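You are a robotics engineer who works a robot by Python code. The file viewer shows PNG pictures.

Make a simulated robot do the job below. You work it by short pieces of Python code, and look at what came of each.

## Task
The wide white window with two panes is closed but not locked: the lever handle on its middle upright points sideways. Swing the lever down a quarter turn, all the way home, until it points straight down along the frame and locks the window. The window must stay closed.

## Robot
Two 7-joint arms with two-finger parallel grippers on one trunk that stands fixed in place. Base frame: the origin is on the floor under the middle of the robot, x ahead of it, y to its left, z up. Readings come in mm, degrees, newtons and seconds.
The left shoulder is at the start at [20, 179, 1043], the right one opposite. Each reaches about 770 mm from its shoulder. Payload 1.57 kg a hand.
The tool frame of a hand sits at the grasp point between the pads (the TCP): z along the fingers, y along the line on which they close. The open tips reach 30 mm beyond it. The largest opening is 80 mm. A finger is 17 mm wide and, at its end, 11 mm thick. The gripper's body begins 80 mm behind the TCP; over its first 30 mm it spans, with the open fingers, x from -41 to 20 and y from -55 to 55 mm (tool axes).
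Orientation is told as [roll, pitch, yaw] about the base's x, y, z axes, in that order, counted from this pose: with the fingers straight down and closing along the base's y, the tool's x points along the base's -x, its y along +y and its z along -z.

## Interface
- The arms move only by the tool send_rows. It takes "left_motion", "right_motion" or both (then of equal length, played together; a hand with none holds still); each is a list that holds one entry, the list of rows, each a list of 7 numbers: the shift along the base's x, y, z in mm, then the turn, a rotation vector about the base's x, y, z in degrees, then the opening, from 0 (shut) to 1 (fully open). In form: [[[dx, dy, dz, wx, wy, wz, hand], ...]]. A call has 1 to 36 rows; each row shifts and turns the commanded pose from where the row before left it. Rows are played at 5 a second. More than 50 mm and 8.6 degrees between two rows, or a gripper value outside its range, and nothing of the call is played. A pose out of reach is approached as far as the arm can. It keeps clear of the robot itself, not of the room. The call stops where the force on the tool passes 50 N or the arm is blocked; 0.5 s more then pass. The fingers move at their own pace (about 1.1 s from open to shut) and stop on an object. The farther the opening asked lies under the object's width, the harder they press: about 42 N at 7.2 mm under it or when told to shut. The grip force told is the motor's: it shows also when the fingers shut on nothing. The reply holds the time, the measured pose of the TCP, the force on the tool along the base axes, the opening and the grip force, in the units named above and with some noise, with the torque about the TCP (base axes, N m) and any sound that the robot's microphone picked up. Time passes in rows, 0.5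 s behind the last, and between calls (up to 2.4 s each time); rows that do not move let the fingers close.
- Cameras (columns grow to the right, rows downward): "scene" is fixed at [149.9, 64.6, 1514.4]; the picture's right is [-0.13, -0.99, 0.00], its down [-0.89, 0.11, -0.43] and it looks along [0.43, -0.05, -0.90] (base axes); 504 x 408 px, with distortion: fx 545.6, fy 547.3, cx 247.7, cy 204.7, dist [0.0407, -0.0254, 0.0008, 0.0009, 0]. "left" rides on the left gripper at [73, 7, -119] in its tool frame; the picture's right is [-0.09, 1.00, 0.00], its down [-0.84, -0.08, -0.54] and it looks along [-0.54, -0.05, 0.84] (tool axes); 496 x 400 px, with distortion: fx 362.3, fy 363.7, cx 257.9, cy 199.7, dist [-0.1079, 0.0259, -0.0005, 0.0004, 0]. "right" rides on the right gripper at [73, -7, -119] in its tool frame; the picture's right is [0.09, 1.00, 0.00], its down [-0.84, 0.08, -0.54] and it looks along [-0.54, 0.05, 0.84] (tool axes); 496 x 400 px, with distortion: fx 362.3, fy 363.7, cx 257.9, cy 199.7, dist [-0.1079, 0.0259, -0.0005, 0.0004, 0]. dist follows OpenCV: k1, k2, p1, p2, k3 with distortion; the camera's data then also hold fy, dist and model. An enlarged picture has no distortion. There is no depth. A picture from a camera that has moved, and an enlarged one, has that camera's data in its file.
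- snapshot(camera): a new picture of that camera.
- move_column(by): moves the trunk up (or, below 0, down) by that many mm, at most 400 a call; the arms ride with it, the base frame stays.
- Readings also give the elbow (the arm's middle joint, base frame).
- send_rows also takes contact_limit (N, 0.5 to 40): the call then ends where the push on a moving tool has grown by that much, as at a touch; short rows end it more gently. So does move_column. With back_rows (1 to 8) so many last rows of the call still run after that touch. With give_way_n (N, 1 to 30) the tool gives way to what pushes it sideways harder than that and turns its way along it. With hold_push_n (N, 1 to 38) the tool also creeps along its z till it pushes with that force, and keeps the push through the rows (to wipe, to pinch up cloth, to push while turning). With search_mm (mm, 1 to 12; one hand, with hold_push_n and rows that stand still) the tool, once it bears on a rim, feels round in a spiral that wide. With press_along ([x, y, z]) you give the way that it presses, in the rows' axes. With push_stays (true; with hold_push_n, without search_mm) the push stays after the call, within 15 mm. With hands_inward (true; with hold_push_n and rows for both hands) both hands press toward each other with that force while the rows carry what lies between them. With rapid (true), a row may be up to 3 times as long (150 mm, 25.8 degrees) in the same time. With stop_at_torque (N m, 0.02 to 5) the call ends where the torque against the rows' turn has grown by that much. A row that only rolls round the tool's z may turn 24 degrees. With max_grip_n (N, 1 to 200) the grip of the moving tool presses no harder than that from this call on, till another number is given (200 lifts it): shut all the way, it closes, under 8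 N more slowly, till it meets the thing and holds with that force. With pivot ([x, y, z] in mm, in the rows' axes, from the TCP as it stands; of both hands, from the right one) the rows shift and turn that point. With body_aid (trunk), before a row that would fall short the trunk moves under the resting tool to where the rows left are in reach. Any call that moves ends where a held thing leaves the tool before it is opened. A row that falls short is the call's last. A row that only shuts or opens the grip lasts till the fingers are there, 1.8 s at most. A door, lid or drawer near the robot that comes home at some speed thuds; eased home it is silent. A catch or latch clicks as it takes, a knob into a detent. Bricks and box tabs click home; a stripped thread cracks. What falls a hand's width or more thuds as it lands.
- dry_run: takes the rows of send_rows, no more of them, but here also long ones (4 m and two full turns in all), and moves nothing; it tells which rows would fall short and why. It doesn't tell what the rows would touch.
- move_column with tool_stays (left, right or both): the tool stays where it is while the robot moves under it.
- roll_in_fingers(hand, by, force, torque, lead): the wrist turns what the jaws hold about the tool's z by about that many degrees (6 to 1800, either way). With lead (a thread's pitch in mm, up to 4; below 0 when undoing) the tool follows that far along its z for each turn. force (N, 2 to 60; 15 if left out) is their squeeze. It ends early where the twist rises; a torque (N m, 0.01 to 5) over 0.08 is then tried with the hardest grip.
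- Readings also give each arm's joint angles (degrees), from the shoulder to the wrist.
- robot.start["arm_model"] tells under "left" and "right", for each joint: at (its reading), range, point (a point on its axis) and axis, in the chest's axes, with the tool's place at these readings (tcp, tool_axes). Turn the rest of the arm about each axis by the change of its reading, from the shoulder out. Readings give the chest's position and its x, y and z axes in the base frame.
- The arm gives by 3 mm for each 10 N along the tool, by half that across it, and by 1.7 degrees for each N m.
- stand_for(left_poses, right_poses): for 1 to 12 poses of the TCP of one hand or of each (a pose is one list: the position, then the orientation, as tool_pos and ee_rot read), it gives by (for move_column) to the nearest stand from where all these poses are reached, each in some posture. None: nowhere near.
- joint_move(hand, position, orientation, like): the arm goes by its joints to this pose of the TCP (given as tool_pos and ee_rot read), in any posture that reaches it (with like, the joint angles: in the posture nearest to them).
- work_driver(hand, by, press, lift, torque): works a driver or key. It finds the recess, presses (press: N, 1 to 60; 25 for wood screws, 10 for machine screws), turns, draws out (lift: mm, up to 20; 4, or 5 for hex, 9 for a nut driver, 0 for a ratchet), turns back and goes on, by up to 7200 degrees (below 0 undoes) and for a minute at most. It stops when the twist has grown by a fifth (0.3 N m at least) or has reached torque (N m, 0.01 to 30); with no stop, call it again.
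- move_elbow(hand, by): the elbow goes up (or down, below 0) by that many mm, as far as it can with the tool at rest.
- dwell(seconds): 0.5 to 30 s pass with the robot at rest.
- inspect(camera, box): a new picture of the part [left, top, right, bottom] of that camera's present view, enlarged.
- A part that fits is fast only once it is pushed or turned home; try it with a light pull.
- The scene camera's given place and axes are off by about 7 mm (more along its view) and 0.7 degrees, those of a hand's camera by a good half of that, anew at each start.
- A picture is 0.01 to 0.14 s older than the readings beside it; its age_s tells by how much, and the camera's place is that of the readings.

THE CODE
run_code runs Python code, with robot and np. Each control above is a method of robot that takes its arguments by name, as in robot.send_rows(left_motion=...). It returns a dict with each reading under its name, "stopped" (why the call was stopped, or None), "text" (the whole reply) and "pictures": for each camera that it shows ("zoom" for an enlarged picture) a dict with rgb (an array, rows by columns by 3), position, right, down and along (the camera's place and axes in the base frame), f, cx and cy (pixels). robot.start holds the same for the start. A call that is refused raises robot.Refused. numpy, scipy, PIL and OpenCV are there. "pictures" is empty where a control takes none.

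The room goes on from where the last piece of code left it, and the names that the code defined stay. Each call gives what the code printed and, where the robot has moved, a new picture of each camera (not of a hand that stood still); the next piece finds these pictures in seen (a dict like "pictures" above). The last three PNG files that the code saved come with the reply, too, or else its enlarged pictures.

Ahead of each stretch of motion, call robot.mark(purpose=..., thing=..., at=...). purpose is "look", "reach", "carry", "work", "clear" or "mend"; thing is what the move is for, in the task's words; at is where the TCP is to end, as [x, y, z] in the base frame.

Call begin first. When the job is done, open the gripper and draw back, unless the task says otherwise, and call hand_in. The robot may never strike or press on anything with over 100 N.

Request:
begin()

```text
The code runs in /workdir/runs/start0.
clock: 0.0
left_tool_pos: [425.4, 179.6, 1052.0]
left_ee_rot: [-0.1, 0.0, 0.0]
left_contact_force: [0.8, -0.2, 0.4]
left_wrist_torque: [0.04, 0.02, 0.0]
left_width: 79.9
left_finger_force: 0.1
left_joint angles: [112.5, 38.9, -80.7, 81.7, -74.7, 115.2, -132.3]
left_elbow: [241.5, 341.3, 1139.2]
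right_tool_pos: [436.4, -150.2, 976.1]
right_ee_rot: [0.0, 0.0, 0.0]
right_contact_force: [-0.1, 0.3, 0.0]
right_wrist_torque: [0.01, -0.02, 0.02]
right_width: 80.0
right_finger_force: 0.0
right_joint angles: [93.6, 35.7, -67.0, 88.1, -87.6, 115.2, -126.4]
right_elbow: [272.1, -326.0, 1069.3]
trunk travel left (down, up): [-97.0, 473.0]
chest position: [-0.2, -0.2, 1042.6]
chest axes: [[1.0, -0.0002, 0.0], [0.0002, 1.0, 0.0], [0.0, 0.0, 1.0]]
at 0 s; pictures: scene, right, left
```

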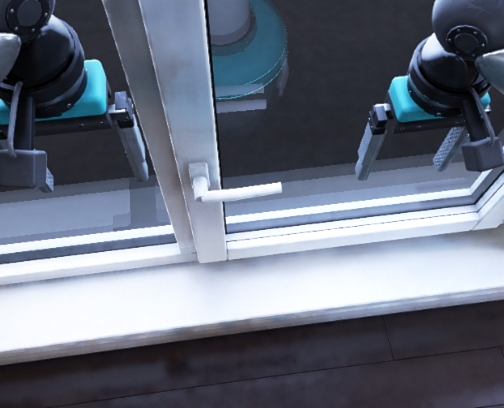

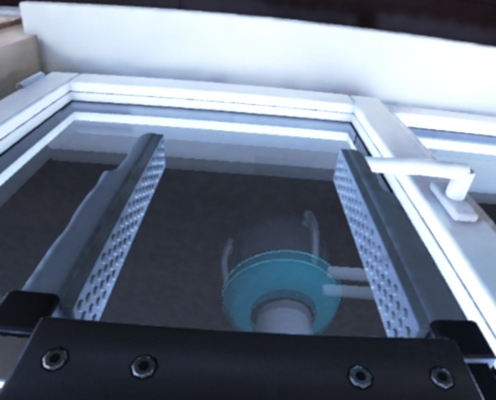

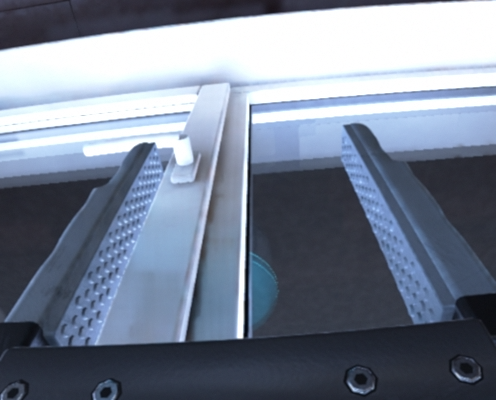

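```python
from PIL import Image
import cv2
print(robot.start.keys())
for k,v in robot.start['pictures'].items():
    print(k,{a:b for a,b in v.items() if a!='rgb'})
print(robot.start['arm_model'])
z1=robot.inspect(camera='scene',box=[175,140,300,240])
z2=robot.inspect(camera='right',box=[350,120,496,240])
z3=robot.inspect(camera='left',box=[70,90,220,210])
for i,z in enumerate([z1,z2,z3]):
    p=z['pictures']['zoom'];print({a:b for a,b in p.items() if a!='rgb'},p['rgb'].shape)
    Image.fromarray(p['rgb']).save(f'z{i}.png')
```

```text
dict_keys(['stopped', 'text', 'clock', 'left_tool_pos', 'left_ee_rot', 'left_contact_force', 'left_wrist_torque', 'left_width', 'left_finger_force', 'left_joint angles', 'left_elbow', 'right_tool_pos', 'right_ee_rot', 'right_contact_force', 'right_wrist_torque', 'right_width', 'right_finger_force', 'right_joint angles', 'right_elbow', 'trunk travel left (down, up)', 'chest position', 'chest axes', 'pictures', 'arm_model'])
scene {'position': array([ 149.9,   64.6, 1514.4]), 'right': array([-0.126, -0.992,  0.   ]), 'down': array([-0.8935,  0.1135, -0.4345]), 'along': array([ 0.431 , -0.0547, -0.9007]), 'f': 545.6, 'cx': 247.7, 'cy': 204.7, 'fy': 547.3, 'dist': array([ 0.0407, -0.0254,  0.0008,  0.0009,  0.    ]), 'model': 'radial', 'age_s': 0.096}
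right {'position': array([ 365.7, -155.9, 1095.4]), 'right': array([-0.0904,  0.9959,  0.001 ]), 'down': array([0.8367, 0.0754, 0.5425]), 'along': array([ 0.5403,  0.0499, -0.84  ]), 'f': 362.3, 'cx': 257.9, 'cy': 199.7, 'fy': 363.7, 'dist': array([-0.1079,  0.0259, -0.0005,  0.0004,  0.    ]), 'model': 'radial', 'age_s': 0.044}
left {'position': array([ 352.7,  188.9, 1170.3]), 'right': array([ 9.170e-02,  9.958e-01, -7.000e-04]), 'down': array([ 0.8368, -0.0767,  0.5421]), 'along': array([ 0.5398, -0.0503, -0.8403]), 'f': 362.3, 'cx': 257.9, 'cy': 199.7, 'fy': 363.7, 'dist': array([-0.1079,  0.0259, -0.0005,  0.0004,  0.    ]), 'model': 'radial', 'age_s': 0.038}
{'left': {'at': [112.47, 38.9, -80.65, 81.73, -74.71, 115.16, -132.25], 'range': [[-66.0, 170.0], [-23.0, 147.0], [-147.0, 147.0], [2.0, 144.0], [-164.0, 164.0], [-115.0, 115.0], [-172.0, 172.0]], 'point': [[20.0, 113.2, 0.0], [20.0, 179.2, 0.0], [82.8, 234.1, 26.0], [243.9, 340.4, 97.6], [314.3, 303.5, 140.9], [425.5, 181.1, 218.7], [425.6, 181.1, 163.7]], 'axis': [[0.0, -1.0, 0.0], [-0.3821, 0.0, 0.9241], [-0.7192, -0.628, -0.2974], [0.4713, -0.1264, -0.8728], [-0.6086, 0.6696, -0.4257], [0.74, 0.6726, 0.0001], [-0.0004, 0.0003, 1.0]], 'slides': [False, False, False, False, False, False, False], 'tcp': [425.6, 181.0, 8.7], 'tool_axes': [[-1.0, -0.0003, -0.0004], [-0.0003, 1.0, -0.0003], [0.0004, -0.0003, -1.0]]}, 'right': {'at': [93.64, 35.69, -67.03, 88.08, -87.63, 115.16, -126.44], 'range': [[-66.0, 170.0], [-23.0, 147.0], [-147.0, 147.0], [2.0, 144.0], [-164.0, 164.0], [-115.0, 115.0], [-172.0, 172.0]], 'point': [[20.0, -113.2, 0.0], [20.0, -179.2, 0.0], [90.8, -230.2, 4.5], [270.5, -327.9, 27.0], [339.2, -282.5, 64.6], [437.6, -149.5, 142.3], [437.6, -149.5, 87.3]], 'axis': [[0.0, -1.0, 0.0], [0.0635, 0.0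, -0.998], [0.8106, -0.5834, 0.0516], [-0.2856, -0.3169, 0.9044], [0.5381, 0.7279, 0.425], [-0.8041, 0.5945, 0.0001], [-0.0002, -0.0001, -1.0]], 'slides': [False, False, False, False, False, False, False], 'tcp': [437.6, -149.5, -67.7], 'tool_axes': [[-1.0, 0.0006, 0.0002], [0.0006, 1.0, -0.0001], [-0.0002, -0.0001, -1.0]]}}
{'position': array([ 149.9,   64.6, 1514.4]), 'right': array([-0.126, -0.992,  0.   ]), 'down': array([-0.8935,  0.1135, -0.4345]), 'along': array([ 0.431 , -0.0547, -0.9007]), 'f': 2200.5, 'cx': 293.0, 'cy': 263.1, 'age_s': 0.096} (408, 504, 3)
{'position': array([ 365.7, -155.9, 1095.4]), 'right': array([-0.0904,  0.9959,  0.001 ]), 'down': array([0.8367, 0.0754, 0.5425]), 'along': array([ 0.5403,  0.0499, -0.84  ]), 'f': 1136.8, 'cx': -290.3, 'cy': 261.7, 'age_s': 0.044} (394, 496, 3)
{'position': array([ 352.7,  188.9, 1170.3]), 'right': array([ 9.170e-02,  9.958e-01, -7.000e-04]), 'down': array([ 0.8368, -0.0767,  0.5421]), 'along': array([ 0.5398, -0.0503, -0.8403]), 'f': 1141.4, 'cx': 615.4, 'cy': 359.1, 'age_s': 0.038} (394, 496, 3)
at 0 s; pictures: z0.png, z1.png, z2.png
```

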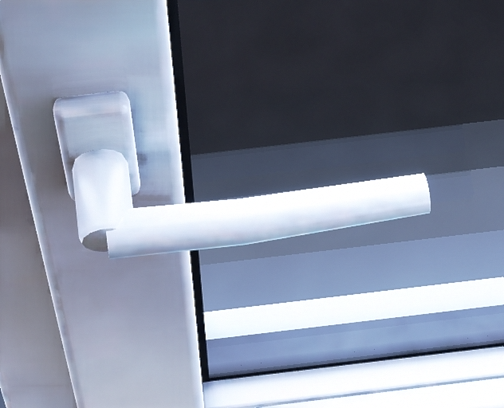

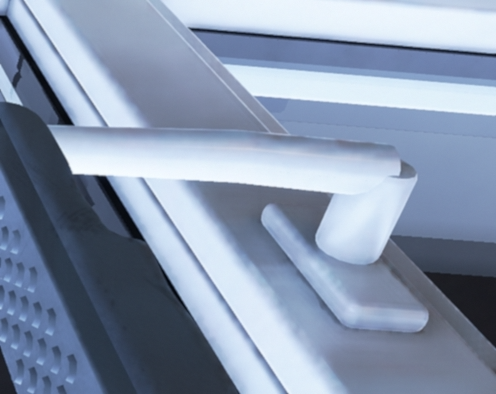

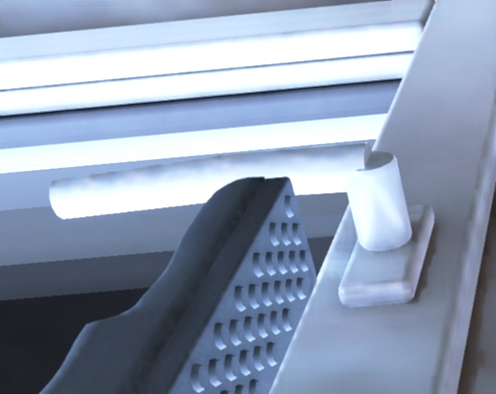

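```python
Z={}
def zoom(name,cam,box,scale=2):
    p=robot.inspect(camera=cam,box=box)['pictures']['zoom']; Z[name]=p
    im=Image.fromarray(p['rgb']); im=im.resize((im.width*scale,im.height*scale),Image.BICUBIC); im.save(name+'.png'); p['scale']=scale
    return p
Z['s0']=z1['pictures']['zoom'];Z['r0']=z2['pictures']['zoom'];Z['l0']=z3['pictures']['zoom']
zoom('s1','scene',[175,152,245,209])
zoom('r1','right',[420,155,496,230])
zoom('l1','left',[150,125,225,190])
```

```text
at 0 s; pictures: s1.png, r1.png, l1.png
```

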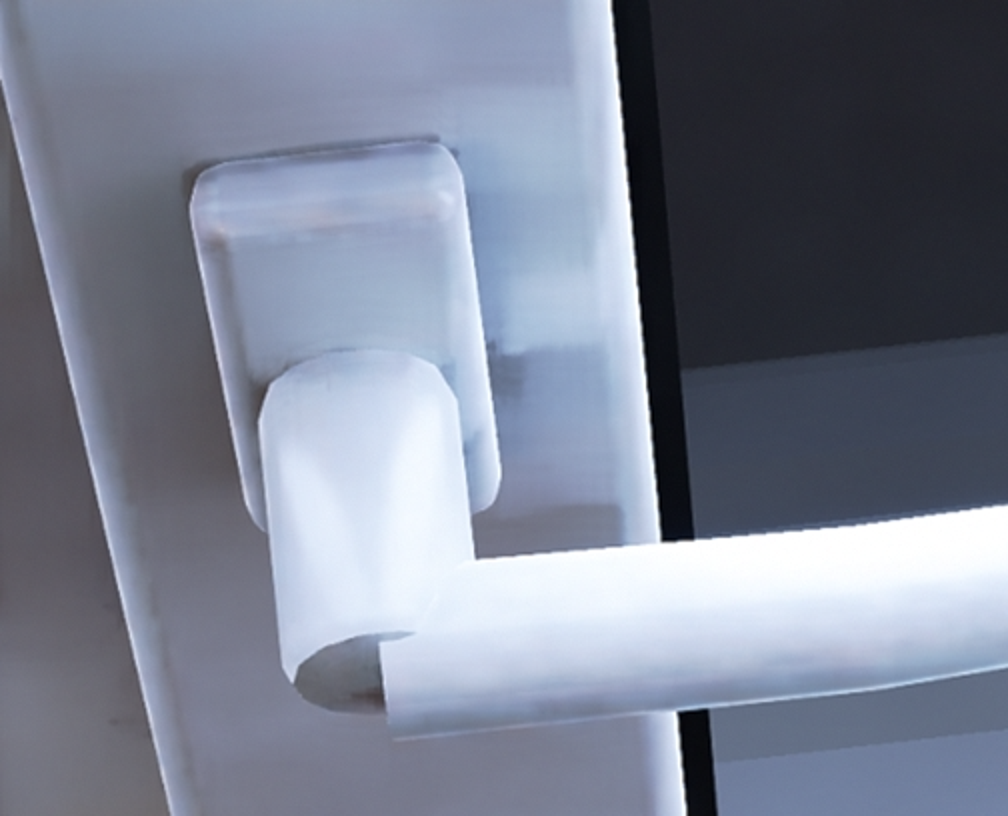

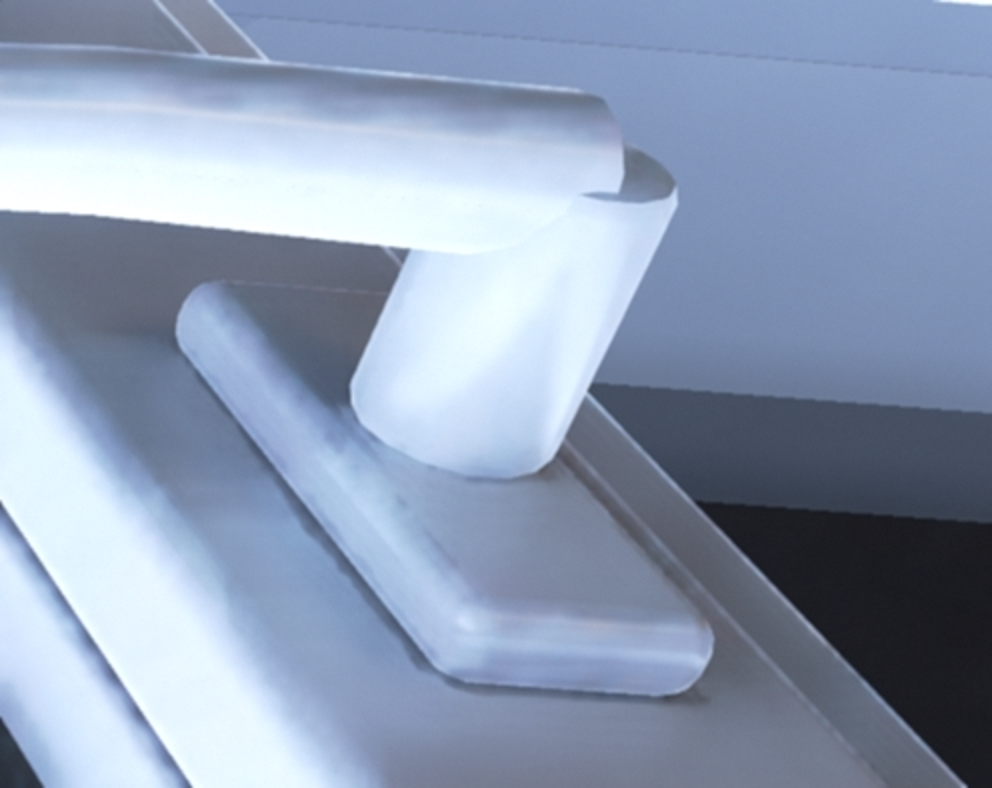

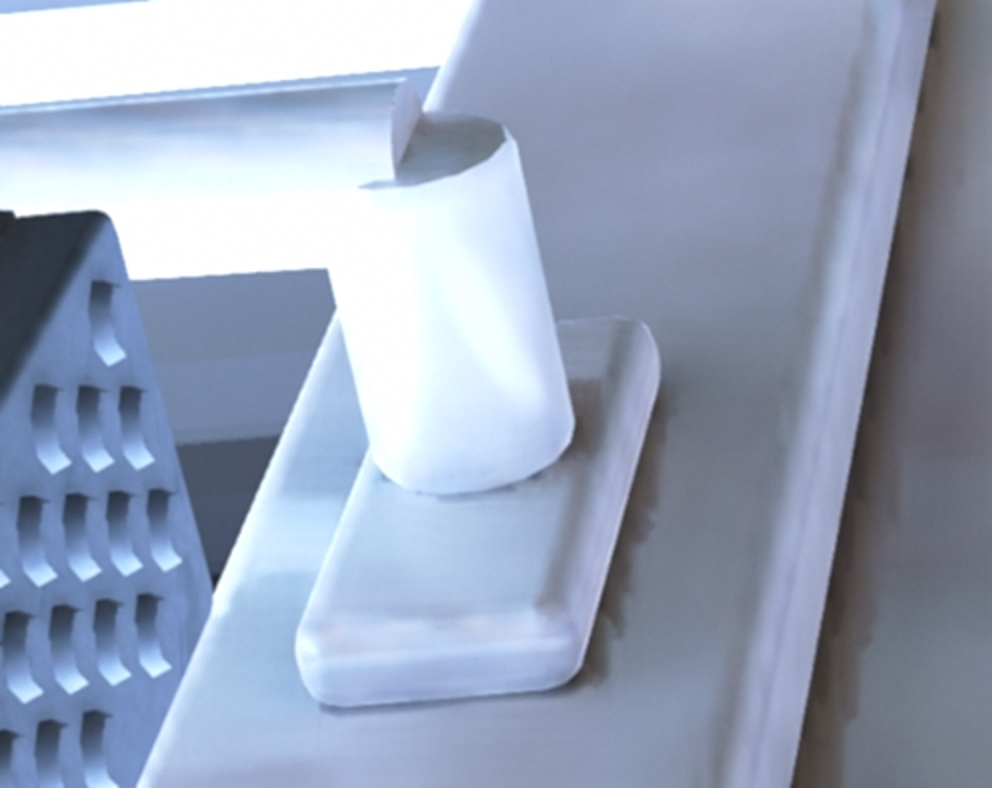

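```python
def ray(p,u,v):
    s=p.get('scale',1)
    u=(u+0.5)/s-0.5; v=(v+0.5)/s-0.5
    if 'dist' in p:
        K=np.array([[p['f'],0,p['cx']],[0,p['fy'],p['cy']],[0,0,1]])
        x,y=cv2.undistortPoints(np.array([[[u,v]]],float),K,p['dist'])[0,0]
    else:
        x=(u-p['cx'])/p['f'];y=(v-p['cy'])/p.get('fy',p['f'])
    d=p['along']+x*p['right']+y*p['down']; return np.array(p['position'],float),d/np.linalg.norm(d)
def tri(*obs):
    A=np.zeros((3,3));b=np.zeros(3);rs=[]
    for n,u,v in obs:
        o,d=ray(Z[n],u,v);M=np.eye(3)-np.outer(d,d);A+=M;b+=M@o;rs.append((o,M))
    X=np.linalg.solve(A,b);return X.round(1),[round(float(np.linalg.norm(M@(X-o))),1) for o,M in rs]
def proj(p,X):
    d=np.array(X)-p['position'];x=d@p['right']/(d@p['along']);y=d@p['down']/(d@p['along'])
    if 'dist' in p:
        k1,k2,p1,p2,k3=p['dist'];r2=x*x+y*y;k=1+k1*r2+k2*r2*r2
        x,y=x*k+2*p1*x*y+p2*(r2+2*x*x),y*k+p1*(r2+2*y*y)+2*p2*x*y
    s=p.get('scale',1)
    return (np.array([p['cx']+p['f']*x,p['cy']+p.get('fy',p['f'])*y])+0.5)*s-0.5
for k,n in [('scene','S'),('right','R'),('left','L')]: Z[n]=robot.start['pictures'][k]
for name,o in dict(A=[('s1',381,641),('r1',620,192),('l1',394,180)],cap=[('s1',385,670),('r1',590,170),('l1',415,148)],base=[('s1',358,405),('r1',455,425),('l1',470,440)],
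  roseTL=[('s1',200,170),('r1',690,690),('l1',575,685)],roseTR=[('s1',450,145),('r1',440,675),('l1',315,700)],
  sashBL=[('S',199,263),('R',378,97),('L',230,83)]).items():
    print(name,tri(*o),tri(*o[1:]))
print('tip',tri(('s0',429,192),('l0',54,199)))
zoom('s2','scene',[150,200,290,300])
zoom('r2','right',[320,70,430,150])
zoom('l2','left',[170,60,280,140])
```

```text
A (array([519.4,  82.6, 775.5]), [7.3, 2.4, 5.9]) (array([516.6,  79.5, 775. ]), [2.3, 2.3])
cap (array([519.6,  83.1, 768.7]), [6.9, 2.3, 6.3]) (array([517. ,  80.3, 768.2]), [3.0, 3.0])
base (array([551.9,  82.4, 767.7]), [7.6, 2.3, 6.1]) (array([548.8,  79.1, 767.6]), [2.3, 2.3])
roseTL (array([563.9,  95.9, 799.1]), [7.8, 2.3, 5.8]) (array([560.3,  92.7, 798.9]), [1.5, 1.5])
roseTR (array([563.5,  69.7, 799.4]), [7.7, 2.2, 6.0]) (array([560.1,  66.7, 799.1]), [2.0, 2.0])
sashBL (array([561.4, 112.1, 375.3]), [9.4, 4.1, 5.9]) (array([558.7, 108.1, 374.5]), [1.5, 1.5])
tip (array([513.3, -31.8, 792. ]), [4.5, 4.5])
at 0 s; pictures: s2.png, r2.png, l2.png
```

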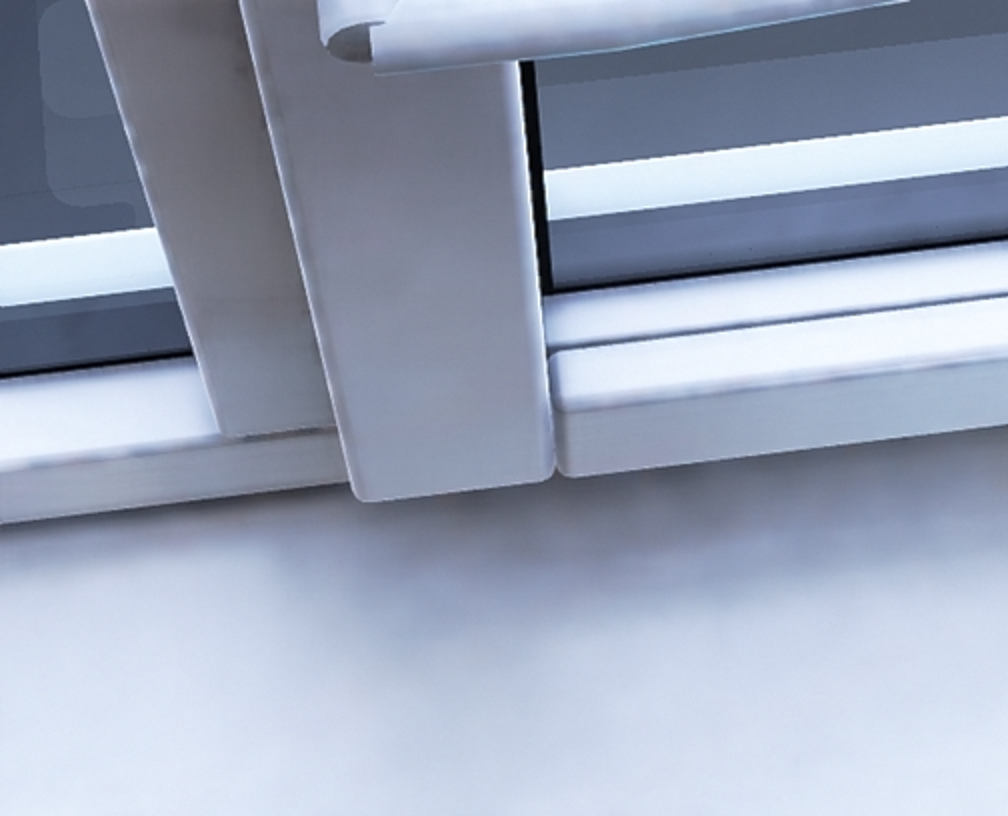

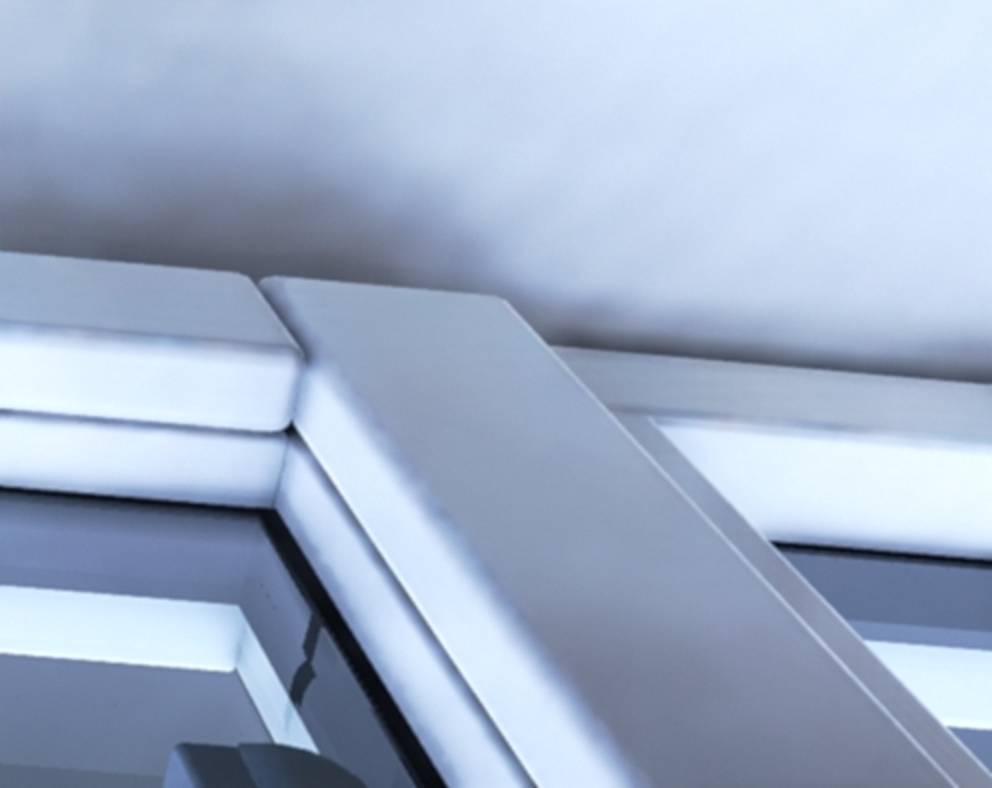

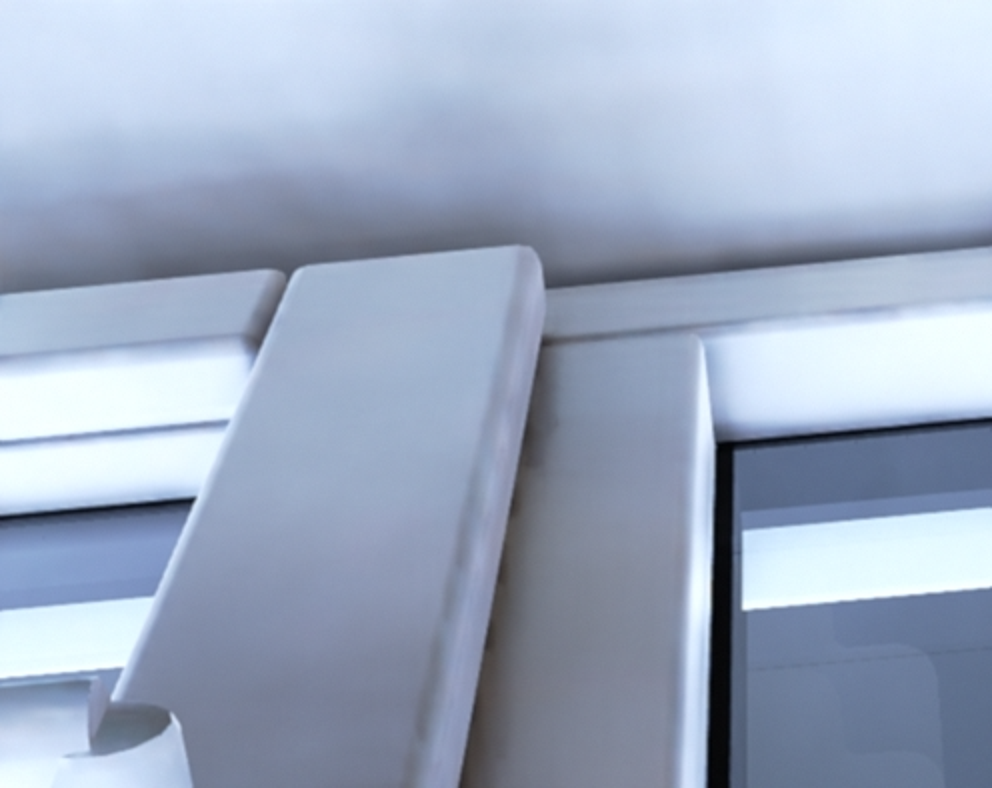

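```python
from scipy.spatial.transform import Rotation as Rot
from scipy.optimize import least_squares
def onz(n,u,v,z):
    o,d=ray(Z[n],u,v);return o+d*(z-o[2])/d[2]
def onx(n,u,v,x):
    o,d=ray(Z[n],u,v);return o+d*(x-o[0])/d[0]
for n,a,b in [('s2',(0,374),(190,352)),('s2',(555,293),(1008,239)),('s2',(570,477),(1008,425)),('r2',(0,488),(270,509)),('r2',(552,346),(992,384)),('l2',(545,288),(992,246)),('l2',(0,515),(195,498)),('S',(0,352),(504,287)),('S',(0,365),(504,299)),('R',(22,2),(496,45)),('L',(0,50),(496,0))]:
    A=onz(n,*a,375);B=onz(n,*b,375);d=B-A;print(n,A.round(),B.round(),np.degrees(np.arctan(d[0]/d[1])).round(2))
obs=dict(A=[('s1',381,641),('r1',620,192),('l1',394,180)],cap=[('s1',385,670),('r1',590,170),('l1',415,148)],base=[('s1',358,405),('r1',455,425),('l1',470,440)],
  roseTL=[('s1',200,170),('r1',690,690),('l1',575,685)],roseTR=[('s1',450,145),('r1',440,675),('l1',315,700)],
  sBL=[('s2',360,501),('r2',505,297),('l2',528,246)],sBR=[('s2',550,478),('r2',268,277),('l2',297,267)],gl=[('s2',552,294),('r2',274,509)],mull=[('s2',222,435),('r2',652,418),('l2',698,335)],tip=[('s0',429,192),('l0',54,199)])
names=list(obs);cams='srl'
def adj(p,c):
    q=dict(p);R=Rot.from_rotvec(np.radians(c[3:])).as_matrix()
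    q['position']=p['position']+c[:3]
    for k in('right','down','along'):q[k]=R@p[k]
    return q
def res(x):
    C=x[:18].reshape(3,6);P=x[18:].reshape(-1,3);r=[]
    for i,n in enumerate(names):
        for z,u,v in obs[n]:
            p=Z[z];r+=list((proj(adj(p,C[cams.index(z[0])]),P[i])-[u,v])/(p['f']*p.get('scale',1))/0.0012)
    r+=list((C/np.array([[5]*3+[.45]*3,[2.5]*3+[.28]*3,[2.5]*3+[.28]*3])).ravel())
    return np.array(r)
x0=np.r_[np.zeros(18),np.concatenate([tri(*obs[n])[0] for n in names])]
s=least_squares(res,x0);C=s.x[:18].reshape(3,6);print(C.round(2),s.cost)
for n,P in zip(names,s.x[18:].reshape(-1,3)):print(n,P.round(1))
Z['s0a']=adj(Z['s0'],C[0])
for uv in [(108,232),(110,258),(135,208),(200,202),(200,250),(260,195),(265,241),(340,184),(345,227),(425,173),(431,212)]: print(uv,onz('s0a',*uv,768).round(1))
```

```text
s2 [623. 225. 375.] [623. 166. 375.] 0.09
s2 [629.  51. 375.] [629. -93. 375.] -0.13
s2 [567.  53. 375.] [567. -83. 375.] 0.06
r2 [619.  -3. 375.] [618.  64. 375.] -0.57
r2 [573. 121. 375.] [572. 228. 375.] -0.25
l2 [567. 107. 375.] [567. 217. 375.] -0.05
l2 [611. -40. 375.] [611.  11. 375.] 0.18
S [430. 538. 375.] [ 433. -525.  375.] -0.16
S [404. 536. 375.] [ 407. -516.  375.] -0.19
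R [ 437. -587.  375.] [431. 317. 375.] -0.36
L [ 427. -384.  375.] [428. 668. 375.] 0.08
[[-3.7   0.79 -5.38 -0.44  0.14 -0.03]
 [-1.98 -1.14  1.25  0.04  0.08 -0.01]
 [ 2.9   0.94  0.1   0.23 -0.04  0.21]] 7.736019379884297
A [518.8  82.2 771.8]
cap [519.2  82.9 764.9]
base [551.5  82.  764.1]
roseTL [562.9  95.6 796.2]
roseTR [562.9  69.4 796. ]
sBL [561.5 108.7 368.6]
sBR [561.2  51.2 370.2]
gl [593.4  44.9 438.2]
mull [584.6 148.5 377. ]
tip [522.7 -40.7 766.8]
(108, 232) [520.2  81.9 768. ]
(110, 258) [509.3  82.1 768. ]
(135, 208) [529.   70.8 768. ]
(200, 202) [528.5  46.2 768. ]
(200, 250) [508.4  48.4 768. ]
(260, 195) [528.7  23.3 768. ]
(265, 241) [509.2  23.8 768. ]
(340, 184) [529.7  -7.5 768. ]
(345, 227) [511.3  -6.8 768. ]
(425, 173) [530.4 -40.3 768. ]
(431, 212) [513.6 -40.  768. ]
at 0 s; pictures: none, as the robot has not moved
```

```python
R0=np.diag([-1.,1,-1])
def Rof(rpy): return Rot.from_euler('xyz',rpy,degrees=True).as_matrix()@R0
def rpy(R): return Rot.from_matrix(R@R0.T).as_euler('xyz',degrees=True)
def frame(x,z):
    x=np.array(x,float);z=np.array(z,float);return np.c_[x,np.cross(z,x),z]
hub=np.array([519,82,766.]);r=68
def arc(p,hub,angs,g):
    rows=[];prev=p;pa=0
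    for a in angs:
        q=hub+Rot.from_rotvec([np.radians(a),0,0]).apply(p-hub)
        rows.append([*map(float,q-prev),float(a-pa),0,0,g]);prev=q;pa=a
    return rows
for hand in('left','right'):
  for nm,xx in(('cam -y -> down',[0,-1,0]),('cam +y -> up',[0,1,0])):
    p0=np.array(robot.start[hand+'_tool_pos']);Ra=Rof(robot.start[hand+'_ee_rot']);Rb=frame(xx,[1,0,0])
    w=Rot.from_matrix(Rb@Ra.T).as_rotvec(degrees=True)
    g=hub+[-3,-r,0];pre=g-[65,0,0]
    rows=[[*map(float,pre-p0),*map(float,w),0.6],[65,0,0,0,0,0,0.6]]+arc(g,hub,np.arange(15,106,15),0.6)+[[-90,0,0,0,0,0,0.6]]
    try:
        d=robot.dry_run(**{hand+'_motion':[rows]});print(hand,nm,d)
    except robot.Refused as e: print(hand,nm,'refused',e)
```

```text
left cam -y -> down {'stopped': None, 'text': 'left hand would fall short: row 1, 2, 3, 4, 5, 6, 7, 8, 9, 10 (row 1: joint 5 at its end (1 is at the shoulder); short by 118.0 mm and 43.0 degrees; another posture of the arm reaches the last pose; with body_aid the robot looks for a place from which the rows are in reach)', 'left hand would fall short': 'row 1, 2, 3, 4, 5, 6, 7, 8, 9, 10 (row 1: joint 5 at its end (1 is at the shoulder); short by 118.0 mm and 43.0 degrees; another posture of the arm reaches the last pose; with body_aid the robot looks for a place from which the rows are in reach)', 'pictures': {}}
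left cam +y -> up {'stopped': None, 'text': 'left hand would fall short: row 1, 2, 3, 4, 5, 6, 7, 8, 9, 10 (row 1: joint 3, 5 at its end (1 is at the shoulder); short by 32.0 mm and 12.0 degrees; another posture of the arm reaches the last pose; with body_aid the robot looks for a place from which the rows are in reach)', 'left hand would fall short': 'row 1, 2, 3, 4, 5, 6, 7, 8, 9, 10 (row 1: joint 3, 5 at its end (1 is at the shoulder); short by 32.0 mm and 12.0 degrees; another posture of the arm reaches the last pose; with body_aid the robot looks for a place from which the rows are in reach)', 'pictures': {}}
right cam -y -> down {'stopped': None, 'text': 'right hand would fall short: row 1, 2, 3, 4, 5, 6, 7, 8, 9, 10 (row 1: joint 3, 5 at its end (1 is at the shoulder); short by 17.0 mm and 8.0 degrees; another posture of the arm reaches the last pose; with body_aid the robot looks for a place from which the rows are in reach)', 'right hand would fall short': 'row 1, 2, 3, 4, 5, 6, 7, 8, 9, 10 (row 1: joint 3, 5 at its end (1 is at the shoulder); short by 17.0 mm and 8.0 degrees; another posture of the arm reaches the last pose; with body_aid the robot looks for a place from which the rows are in reach)', 'pictures': {}}
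right cam +y -> up {'stopped': None, 'text': 'right hand would fall short: row 1, 2, 3, 4, 5, 6, 7, 8, 9, 10 (row 1: joint 5 at its end (1 is at the shoulder); short by 103.0 mm and 46.0 degrees; another posture of the arm reaches the last pose; with body_aid the robot looks for a place from which the rows are in reach)', 'right hand would fall short': 'row 1, 2, 3, 4, 5, 6, 7, 8, 9, 10 (row 1: joint 5 at its end (1 is at the shoulder); short by 103.0 mm and 46.0 degrees; another posture of the arm reaches the last pose; with body_aid the robot looks for a place from which the rows are in reach)', 'pictures': {}}
at 0 s; pictures: scene
```

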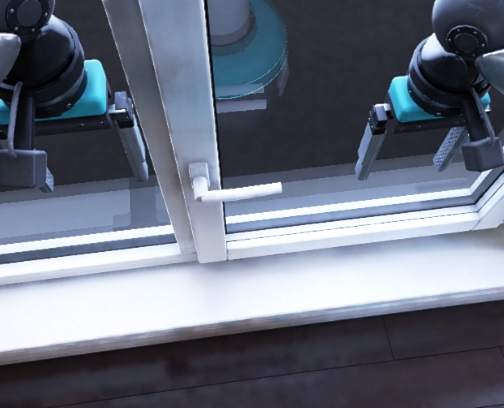

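```python
AM=robot.start['arm_model'];chest=np.array(robot.start['chest position'])
def fk(hand,q,ch=chest,pts=False):
    m=AM[hand];R=np.eye(3);t=np.zeros(3);P=[]
    for i in range(7):
        a=np.array(m['axis'][i]);a=a/np.linalg.norm(a);p=np.array(m['point'][i]);P.append(R@p+t+ch)
        Ri=Rot.from_rotvec(a*np.radians(q[i]-m['at'][i])).as_matrix()
        t=t+R@(p-Ri@p);R=R@Ri
    out=(R@np.array(m['tcp'])+t+ch,R@np.array(m['tool_axes']).T)
    return out+(np.array(P),) if pts else out
def ik(hand,p,R,q0,ch=chest,w=0.01,qref=None):
    rg=np.array(AM[hand]['range']);qref=q0 if qref is None else qref
    def f(q):
        a,B=fk(hand,q,ch);return np.r_[a-p,3*Rot.from_matrix(B@R.T).as_rotvec(degrees=True),w*(q-qref)]
    s=least_squares(f,np.clip(q0,rg[:,0]+.1,rg[:,1]-.1),bounds=(rg[:,0],rg[:,1]),max_nfev=80);return s.x,np.linalg.norm(s.fun[:6])
rng=np.random.default_rng(0)
g=hub+[-3,-r,0];pre=g-[65,0,0]
for hand in('left','right'):
  rg=np.array(AM[hand]['range'])
  for nm,xx in(('cam -y -> down',[0,-1,0]),('cam +y -> up',[0,1,0])):
    Rb=frame(xx,[1,0,0]);sol=[]
    for k in range(10):
        q,e=ik(hand,pre,Rb,rng.uniform(rg[:,0],rg[:,1]),qref=np.array(AM[hand]['at']),w=0.05)
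        if e<1 and not any(np.abs(q-s_).max()<10 for s_ in sol):sol.append(q)
    print(hand,nm)
    for q in sol:
        print('  pre',q.round(),'elbow',fk(hand,q,pts=True)[2][3].round())
        for a in(0,30,60,90):
            Rx=Rot.from_rotvec([np.radians(a),0,0]).as_matrix()
            q,e=ik(hand,hub+Rx@(g-hub),Rx@Rb,q,w=0.05);print('     ',a,q.round(),round(e,1))
```

```text
left cam -y -> down
  pre [ 17.  19. -63. 104. 115.  64.  -4.] elbow [113. 252. 775.]
      0 [ 24.  16. -61.  92. 119.  58.  -1.] 0.0
      30 [ 27.  17. -67.  85. 117.  59. -21.] 0.0
      60 [ 29.  21. -72.  82. 116.  60. -42.] 0.0
      90 [ 31.  26. -77.  83. 117.  61. -67.] 0.0
  pre [  38.   24.  -89.  104.  -52.  -83. -172.] elbow [191. 273. 824.]
      0 [  43.   21.  -86.   92.  -48.  -74. -168.] 0.0
      30 [  65.   14. -123.   85.  -28.  -89. -172.] 0.1
      60 [  72.    4. -147.   79.  -14.  -93. -172.] 28.9
      90 [  37.   -6. -147.    2.  -40.  -72. -172.] 85.4
left cam +y -> up
  pre [  1.   8. -43. 104. 106.  45. 167.] elbow [ 45. 199. 752.]
      0 [ 11.   5. -40.  92. 109.  41. 169.] 0.0
      30 [ 13.   8. -44.  85. 104.  43. 151.] 0.0
      60 [ 14.  12. -47.  82. 101.  43. 130.] 0.0
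      90 [ 14.  18. -49.  83. 102.  44. 105.] 0.1
right cam -y -> down
  pre [-11. -15. -25. 100. -93. -21. -17.] elbow [ -8. -90. 765.]
      0 [  2. -17. -20.  88. -91. -21. -16.] 0.0
      30 [  6. -11. -28.  79. -98. -29.  31.] 0.2
      60 [  11.  -11.  -35.   68. -102.  -37.   72.] 0.1
      90 [  15.  -14.  -40.   57. -103.  -43.  107.] 0.1
right cam +y -> up
  pre [  8.   9. -53. 100. 107.  54. -10.] elbow [  77. -201.  757.]
      0 [ 17.   5. -50.  88. 111.  49.  -7.] 0.0
      30 [ 17.   2. -50.  79. 103.  48.  32.] 0.1
      60 [ 19.  -2. -52.  68.  96.  49.  71.] 0.1
      90 [ 21.  -9. -54.  57.  92.  52. 106.] 0.1
  pre [  40.   19.  -92.  100.  -51.  -85. -172.] elbow [ 202. -247.  824.]
      0 [  45.   16.  -88.   88.  -46.  -76. -168.] 0.0
      30 [  39.   12.  -85.   79.  -53.  -72. -135.] 0.1
      60 [  36.    5.  -82.   68.  -59.  -68. -102.] 0.1
      90 [ 34.  -3. -80.  57. -64. -66. -70.] 0.1
at 0 s; pictures: none, as the robot has not moved
```

```python
body=np.array([[x,y,30] for x in(-9,9) for y in(-51,51)]+[[x,y,z] for x in(-41,20) for y in(-60,60) for z in(-80,-110)]+[[x,y,z] for x in(55,100) for y in(-25,35) for z in(-105,-150)])
def maxx(p,R): return (p+body@R.T)[:,0].max()
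r=85;g=hub+[-3,-r,0];pre=g-[65,0,0]
qs=np.array(AM['left']['at'])
def rows_from(poses,p0,Ra,grip):
    rows=[];grip=np.broadcast_to(grip,len(poses))
    for (p,R),h in zip(poses,grip):
        rows.append([*map(float,p-p0),*map(float,Rot.from_matrix(R@Ra.T).as_rotvec(degrees=True)),float(h)]);p0,Ra=p,R
    return rows
pL=np.array(robot.start['left_tool_pos']);RL=Rof(robot.start['left_ee_rot'])
for xx,q0 in(([0,1,0],[24,22,-70,104,-60,-70,-4]),([0,-1,0],[24,22,-70,104,120,70,-4])):
    Rb=frame(xx,[1,0,0]);q,e=ik('left',pre,Rb,np.array(q0,float));print(q.round(),e)
    poses=[]
    for t in np.linspace(0,1,21)[1:]:
        p,R,P=fk('left',qs+t*(q-qs),pts=True);poses.append((p,R))
        if round(t*20)%2==0: print(round(t,2),p.round(),R[:,2].round(2),round(maxx(p,R)),P[3].round(),P[5].round())
    rows=rows_from(poses,pL,RL,.6)+[[65,0,0,0,0,0,0.6]]+arc(g,hub,np.arange(16,97,16),0.6)+[[-90,0,0,0,0,0,0.6]]
    try: print(robot.dry_run(left_motion=[rows])['text'])
    except robot.Refused as e: print('refused',e)
```

```text
[ 23.  19. -71. 102. -62. -71.  -2.] 0.0003405062944186585
0.1 [456. 106. 996.] [ 0.05 -0.25 -0.97] 503 [ 261.  332. 1106.] [ 447.  158. 1199.]
0.2 [472.  32. 953.] [ 0.07 -0.5  -0.87] 526 [ 273.  323. 1068.] [ 457.  136. 1135.]
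0.3 [478. -35. 926.] [ 0.1  -0.71 -0.69] 538 [ 279.  314. 1029.] [ 458.  115. 1072.]
0.4 [480. -87. 911.] [ 0.15 -0.87 -0.47] 539 [278. 304. 988.] [ 448.   95. 1010.]
0.5 [ 482. -121.  905.] [ 0.26 -0.94 -0.23] 539 [271. 295. 947.] [429.  76. 953.]
0.6 [ 488. -134.  898.] [ 0.41 -0.91 -0.02] 547 [257. 286. 908.] [402.  58. 901.]
0.7 [ 494. -124.  885.] [ 0.6  -0.79  0.14] 554 [236. 276. 870.] [368.  41. 856.]
0.8 [496. -96. 858.] [ 0.8  -0.58  0.19] 549 [209. 266. 837.] [329.  25. 818.]
0.9 [484. -53. 817.] [ 0.94 -0.3   0.14] 526 [176. 256. 808.] [286.  10. 788.]
1.0 [451.  -3. 766.] [ 1. -0. -0.] 481 [139. 247. 784.] [241.  -3. 766.]
every row is in reach
[ 23.  19. -71. 102. 118.  71.  -2.] 0.00034254252747302456
0.1 [ 375.  112. 1007.] [-0.34 -0.22 -0.91] 456 [ 261.  332. 1106.] [ 447.  158. 1199.]
0.2 [318.  59. 998.] [-0.66 -0.37 -0.65] 435 [ 273.  323. 1068.] [ 457.  136. 1135.]
0.3 [ 275.   26. 1020.] [-0.87 -0.43 -0.25] 406 [ 279.  314. 1029.] [ 458.  115. 1072.]
0.4 [ 261.   12. 1058.] [-0.89 -0.4   0.22] 426 [278. 304. 988.] [ 448.   95. 1010.]
0.5 [ 283.   13. 1090.] [-0.7  -0.3   0.65] 461 [271. 295. 947.] [429.  76. 953.]
0.6 [ 334.   22. 1097.] [-0.32 -0.17  0.93] 480 [257. 286. 908.] [402.  58. 901.]
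0.7 [ 397.   32. 1064.] [ 0.14 -0.04  0.99] 487 [236. 276. 870.] [368.  41. 856.]
0.8 [451.  34. 989.] [0.58 0.04 0.81] 501 [209. 266. 837.] [329.  25. 818.]
0.9 [473.  23. 883.] [0.89 0.06 0.45] 522 [176. 257. 808.] [286.  10. 788.]
1.0 [451.  -3. 766.] [ 1. -0. -0.] 481 [139. 247. 784.] [241.  -3. 766.]
every row is in reach
at 0 s; pictures: scene
```

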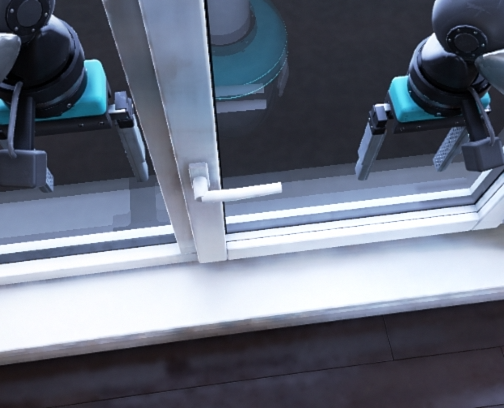

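```python
def Rz(a):return Rot.from_rotvec([0,0,np.radians(a)]).as_matrix()
def Rx(a):return Rot.from_rotvec([np.radians(a),0,0]).as_matrix()
rgL=np.array(AM['left']['range'])
def plan(qe,N=14,wq=0.8):
    T=np.linspace(0,1,N+1)
    def Q(x,T):
        c=x.reshape(2,7);return qs+T[:,None]*(qe-qs)+np.sin(np.pi*T)[:,None]*c[0]+np.sin(2*np.pi*T)[:,None]*c[1]
    def f(x):
        q=Q(x,T);F=[fk('left',a) for a in q];r=[]
        for i in range(N):
            r+=list(0.8*(F[i+1][0]-F[i][0]));r+=list(Rot.from_matrix(F[i+1][1]@F[i][1].T).as_rotvec(degrees=True));r+=list(wq*(q[i+1]-q[i]))
            r.append(2*max(0,maxx(*F[i+1])-495));r+=list(5*np.maximum(0,q[i+1]-rgL[:,1]+3))+list(5*np.maximum(0,rgL[:,0]+3-q[i+1]))
        return np.array(r)
    s=least_squares(f,np.zeros(14),max_nfev=20);return lambda T:Q(s.x,np.atleast_1d(T))
plans={}
for yaw in(0,-20):
    Rb=Rz(yaw)@frame([0,1,0],[1,0,0]);pre=g-65*Rb[:,2]
    qe,e=ik('left',pre,Rb,np.array([24,28,-70,104,-62,-60,-4.]));Qf=plan(qe);print(yaw,qe.round(),e)
    poses=[]
    for i,q in enumerate(Qf(np.linspace(0,1,23)[1:])):
        p,R,P=fk('left',q,pts=True);poses.append((p,R))
        if i%2: print(q.round(),p.round(),R[:,2].round(2),round(maxx(p,R)),P[3].round())
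    rows=rows_from(poses,pL,RL,.6);a=np.array(rows);print('len',np.linalg.norm(a[:,:3],axis=1).sum(),np.linalg.norm(a[:,3:6],axis=1).sum())
    rows+=[[*map(float,g-pre),0,0,0,0.6]]+arc(g,hub,np.arange(16,97,16),0.6)+[[-90,0,0,0,0,0,0.6]]
    print(robot.dry_run(left_motion=[rows])['text']);plans[yaw]=(Qf,Rb,pre)
```

```text
0 [ 21.  18. -69. 102. -63. -69.  -3.] 0.0006438815722017224
[ 105.   46.  -77.   87.  -69.  102. -117.] [ 428.  163. 1019.] [ 0.02 -0.27 -0.96] 482 [ 232.  370. 1106.]
[  97.   53.  -74.   93.  -64.   88. -103.] [430. 145. 995.] [ 0.05 -0.51 -0.86] 492 [ 213.  396. 1075.]
[ 88.  59. -72.  99. -60.  72. -90.] [432. 126. 972.] [ 0.12 -0.69 -0.72] 494 [ 192.  416. 1046.]
[ 78.  64. -72. 106. -58.  53. -77.] [435. 105. 944.] [ 0.21 -0.8  -0.56] 490 [ 171.  428. 1021.]
[ 68.  66. -73. 112. -56.  33. -66.] [436.  84. 914.] [ 0.33 -0.86 -0.39] 495 [156. 434. 997.]
[ 58.  66. -74. 117. -57.  13. -55.] [435.  66. 884.] [ 0.47 -0.85 -0.24] 495 [147. 433. 971.]
[ 48.  62. -75. 120. -58.  -7. -44.] [437.  51. 858.] [ 0.62 -0.78 -0.11] 495 [145. 423. 940.]
[ 39.  55. -75. 119. -59. -26. -34.] [441.  40. 836.] [ 0.76 -0.65 -0.  ] 495 [146. 401. 900.]
[ 32.  44. -74. 116. -60. -42. -24.] [449.  28. 814.] [ 0.88 -0.46  0.06] 496 [147. 363. 854.]
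[ 26.  32. -72. 109. -62. -56. -13.] [455.  14. 792.] [ 0.97 -0.24  0.07] 494 [143. 310. 812.]
[ 21.  18. -69. 102. -63. -69.  -3.] [451.  -3. 766.] [ 1. -0. -0.] 481 [131. 243. 780.]
len 343.77038739762935 247.02053134200455
every row is in reach
-20 [ 25.  35. -70. 108. -61. -46.   8.] 0.001248268546787203
[ 106.   45.  -78.   86.  -69.  105. -117.] [ 426.  165. 1021.] [-0.01 -0.23 -0.97] 483 [ 235.  365. 1111.]
[  99.   51.  -75.   90.  -64.   93. -102.] [426. 150. 997.] [ 0.   -0.44 -0.9 ] 493 [ 222.  387. 1082.]
[ 91.  56. -73.  96. -60.  80. -87.] [427. 134. 973.] [ 0.04 -0.62 -0.78] 496 [ 204.  406. 1054.]
[ 82.  61. -71. 101. -58.  65. -74.] [428. 117. 947.] [ 0.11 -0.75 -0.65] 490 [ 185.  420. 1028.]
[ 72.  64. -71. 107. -56.  49. -61.] [431. 100. 918.] [ 0.21 -0.83 -0.51] 487 [ 166.  430. 1005.]
[ 62.  66. -71. 112. -55.  31. -49.] [433.  84. 889.] [ 0.33 -0.86 -0.38] 492 [152. 433. 984.]
[ 53.  65. -71. 115. -56.  14. -37.] [436.  70. 862.] [ 0.47 -0.84 -0.26] 494 [144. 431. 959.]
[ 44.  61. -71. 116. -57.  -3. -26.] [442.  57. 838.] [ 0.61 -0.78 -0.15] 495 [142. 420. 930.]
[ 37.  54. -71. 115. -58. -18. -14.] [450.  45. 816.] [ 0.74 -0.67 -0.06] 496 [142. 399. 894.]
[ 30.  45. -71. 112. -59. -33.  -3.] [456.  32. 792.] [ 0.85 -0.52 -0.01] 494 [141. 367. 854.]
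[ 25.  35. -70. 108. -61. -46.   8.] [455.  19. 766.] [ 0.94 -0.34 -0.  ] 486 [135. 326. 817.]
len 331.4261228646188 235.69427225175733
every row is in reach
at 0 s; pictures: scene
```

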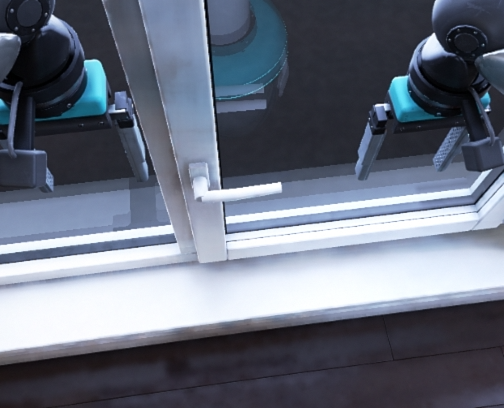

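```python
def path(Rb,pre,A,N=24):
    w=Rot.from_matrix(Rb@RL.T).as_rotvec();out=[]
    for t in np.linspace(0,1,N+1)[1:]:
        out.append((pL+t*(pre-pL),Rz(-A*np.sin(np.pi*t))@Rot.from_rotvec(w*t).as_matrix()@RL))
    return out
def path2(Rb,pre,A,N=24):
    w=Rot.from_matrix(Rb@RL.T).as_rotvec();out=[]
    for t in np.linspace(0,1,N+1)[1:]:
        R=Rot.from_rotvec(w*t).as_matrix()@RL
        ax=np.array([-np.cos(t*np.pi/2),0,-np.sin(t*np.pi/2)])
        out.append((pL+t*(pre-pL),Rot.from_rotvec(ax*np.radians(A*np.sin(np.pi*t))).as_matrix()@R))
    return out
for xx in([0,1,0],[0,-1,0]):
  for yaw in(0,-20):
    Rb=Rz(yaw)@frame(xx,[1,0,0]);pre=g-65*Rb[:,2]
    for A in(0,20,35,50,70,90):
        rows=rows_from(path2(Rb,pre,A),pL,RL,.6);a=np.array(rows)
        rows+=[[*map(float,g-pre),0,0,0,0.6]]+arc(g,hub,np.arange(16,97,16),0.6)+[[-90,0,0,0,0,0,0.6]]
        print(xx,yaw,A,round(np.linalg.norm(a[:,3:6],axis=1).sum()),robot.dry_run(left_motion=[rows])['text'][:220])
```

```text
[0, 1, 0] 0 0 120 left hand would fall short: row 23, 24, 25, 26, 27, 28, 29, 30, 31, 32 (row 23: joint 3, 5 at its end (1 is at the shoulder); short by 13.0 mm and 5.0 degrees; another posture of the arm reaches the last pose; with body_
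[0, 1, 0] 0 20 127 left hand would fall short: row 21, 22, 23, 24, 25, 26, 27, 28, 29, 30, 31, 32 (row 21: joint 3, 5 at its end (1 is at the shoulder); short by 14.0 mm and 5.0 degrees; another posture of the arm reaches the last pose; wi
[0, 1, 0] 0 35 142 left hand would fall short: row 16, 17, 18, 19, 20, 21, 22, 23, 24, 25, 26, 27, 28, 29, 30, 31, 32 (row 16: joint 5 at its end (1 is at the shoulder); short by 9.0 mm and 4.0 degrees; another posture of the arm reaches t
[0, 1, 0] 0 50 163 left hand would fall short: row 17, 18, 19, 20, 21, 22, 23, 24, 25, 26, 27, 28, 29, 30, 31, 32 (row 17: joint 5, 7 at its end (1 is at the shoulder); short by 15.0 mm and 7.0 degrees; another posture of the arm reaches t
[0, 1, 0] 0 70 194 left hand would fall short: row 8, 9, 10, 11, 12, 13, 14, 15, 16, 17, 18, 19, 20, 21, 22, 23, 24, 25, 26, 27, 28, 29, 30, 31, 32 (row 8: joint 7 at its end (1 is at the shoulder); short by 3.0 mm and 2.0 degrees; another
[0, 1, 0] 0 90 227 left hand would fall short: row 7, 8, 9, 10, 11, 12, 13, 14, 15, 16, 17, 18, 19, 20, 21, 22, 23, 24, 25, 26, 27, 28, 29, 30, 31, 32 (row 7: joint 7 at its end (1 is at the shoulder); short by 5.0 mm and 4.0 degrees; anot
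[0, 1, 0] -20 0 132 left hand would fall short: row 18, 19, 20, 21, 22, 23, 24, 25, 26, 27, 28, 29, 30, 31, 32 (row 18: joint 3, 5 at its end (1 is at the shoulder); short by 5.0 mm and 2.0 degrees; another posture of the arm reaches the la
[0, 1, 0] -20 20 139 left hand would fall short: row 15, 16, 17, 18, 19, 20, 21, 22, 23, 24, 25, 26, 27, 28, 29, 30, 31, 32 (row 15: joint 5 at its end (1 is at the shoulder); short by 6.0 mm and 2.0 degrees; another posture of the arm reach
[0, 1, 0] -20 35 152 left hand would fall short: row 16, 17, 18, 19, 20, 21, 22, 23, 24, 25, 26, 27, 28, 29, 30, 31, 32 (row 16: joint 5, 7 at its end (1 is at the shoulder); short by 6.0 mm and 3.0 degrees; another posture of the arm reache
[0, 1, 0] -20 50 170 left hand would fall short: row 17, 18, 19, 20, 21, 22, 23, 24, 25, 26, 27, 28, 29, 30, 31, 32 (row 17: joint 5, 7 at its end (1 is at the shoulder); short by 13.0 mm and 6.0 degrees; another posture of the arm reaches t
[0, 1, 0] -20 70 199 left hand would fall short: row 8, 9, 10, 11, 12, 13, 14, 15, 16, 17, 18, 19, 20, 21, 22, 23, 24, 25, 26, 27, 28, 29, 30, 31, 32 (row 8: joint 7 at its end (1 is at the shoulder); short by 13.0 mm and 8.0 degrees; anothe
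[0, 1, 0] -20 90 230 left hand would fall short: row 7, 8, 9, 10, 11, 12, 13, 14, 15, 16, 17, 18, 19, 20, 21, 22, 23, 24, 25, 26, 27, 28, 29, 30, 31, 32 (row 7: joint 7 at its end (1 is at the shoulder); short by 11.0 mm and 9.0 degrees; ano
[0, -1, 0] 0 0 120 left hand would fall short: row 16, 17, 18, 19, 20, 21, 22, 23, 24, 25, 26, 27, 28, 29, 30, 31, 32 (row 16: joint 5 at its end (1 is at the shoulder); short by 8.0 mm and 3.0 degrees; another posture of the arm reaches t
[0, -1, 0] 0 20 126 left hand would fall short: row 20, 21, 22, 23, 24, 25, 26, 27, 28, 29, 30, 31, 32 (row 20: the arm would meet the robot's body; short by 10.0 mm and 4.0 degrees; another posture of the arm reaches the last pose; with bo
[0, -1, 0] 0 35 138 left hand would fall short: row 29, 30, 31, 32 (row 29: joint 3, 7 at its end (1 is at the shoulder); short by 16.0 mm and 14.0 degrees; another posture of the arm reaches the last pose; with body_aid the robot looks for
[0, -1, 0] 0 50 155 left hand would fall short: row 29, 30, 31, 32 (row 29: joint 3, 7 at its end (1 is at the shoulder); short by 16.0 mm and 14.0 degrees; another posture of the arm reaches the last pose; with body_aid the robot looks for
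[0, -1, 0] 0 70 183 left hand would fall short: row 29, 30, 31, 32 (row 29: joint 3, 7 at its end (1 is at the shoulder); short by 16.0 mm and 14.0 degrees; another posture of the arm reaches the last pose; with body_aid the robot looks for
[0, -1, 0] 0 90 221 left hand would fall short: row 23, 24, 25, 26, 27, 28, 29, 30, 31, 32 (row 23: the arm would meet the robot's body; short by 7.0 mm and 7.0 degrees; another posture of the arm reaches the last pose; with body_aid the ro
[0, -1, 0] -20 0 109 left hand would fall short: row 27, 28, 29, 30, 31, 32 (row 27: the arm would meet the robot's body; short by 18.0 mm and 12.0 degrees; another posture of the arm reaches the last pose; with body_aid the robot looks for 
[0, -1, 0] -20 20 116 left hand would fall short: row 29, 30, 31, 32 (row 29: joint 3, 7 at its end (1 is at the shoulder); short by 21.0 mm and 14.0 degrees; another posture of the arm reaches the last pose; with body_aid the robot looks for
[0, -1, 0] -20 35 129 left hand would fall short: row 29, 30, 31, 32 (row 29: joint 3, 7 at its end (1 is at the shoulder); short by 21.0 mm and 15.0 degrees; another posture of the arm reaches the last pose; with body_aid the robot looks for
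[0, -1, 0] -20 50 147 left hand would fall short: row 29, 30, 31, 32 (row 29: joint 3, 7 at its end (1 is at the shoulder); short by 20.0 mm and 15.0 degrees; another posture of the arm reaches the last pose; with body_aid the robot looks for
[0, -1, 0] -20 70 179 left hand would fall short: row 27, 28, 29, 30, 31, 32 (row 27: the arm would meet the robot's body; short by 17.0 mm and 12.0 degrees; another posture of the arm reaches the last pose; with body_aid the robot looks for 
[0, -1, 0] -20 90 220 left hand would fall short: row 11, 12, 13, 14, 15, 16, 23, 27, 28, 29, 30, 31, 32 (row 11: joint 6, 7 at its end (1 is at the shoulder); short by 7.0 mm and 2.0 degrees; another posture of the arm reaches the last pose;
at 0 s; pictures: scene
```

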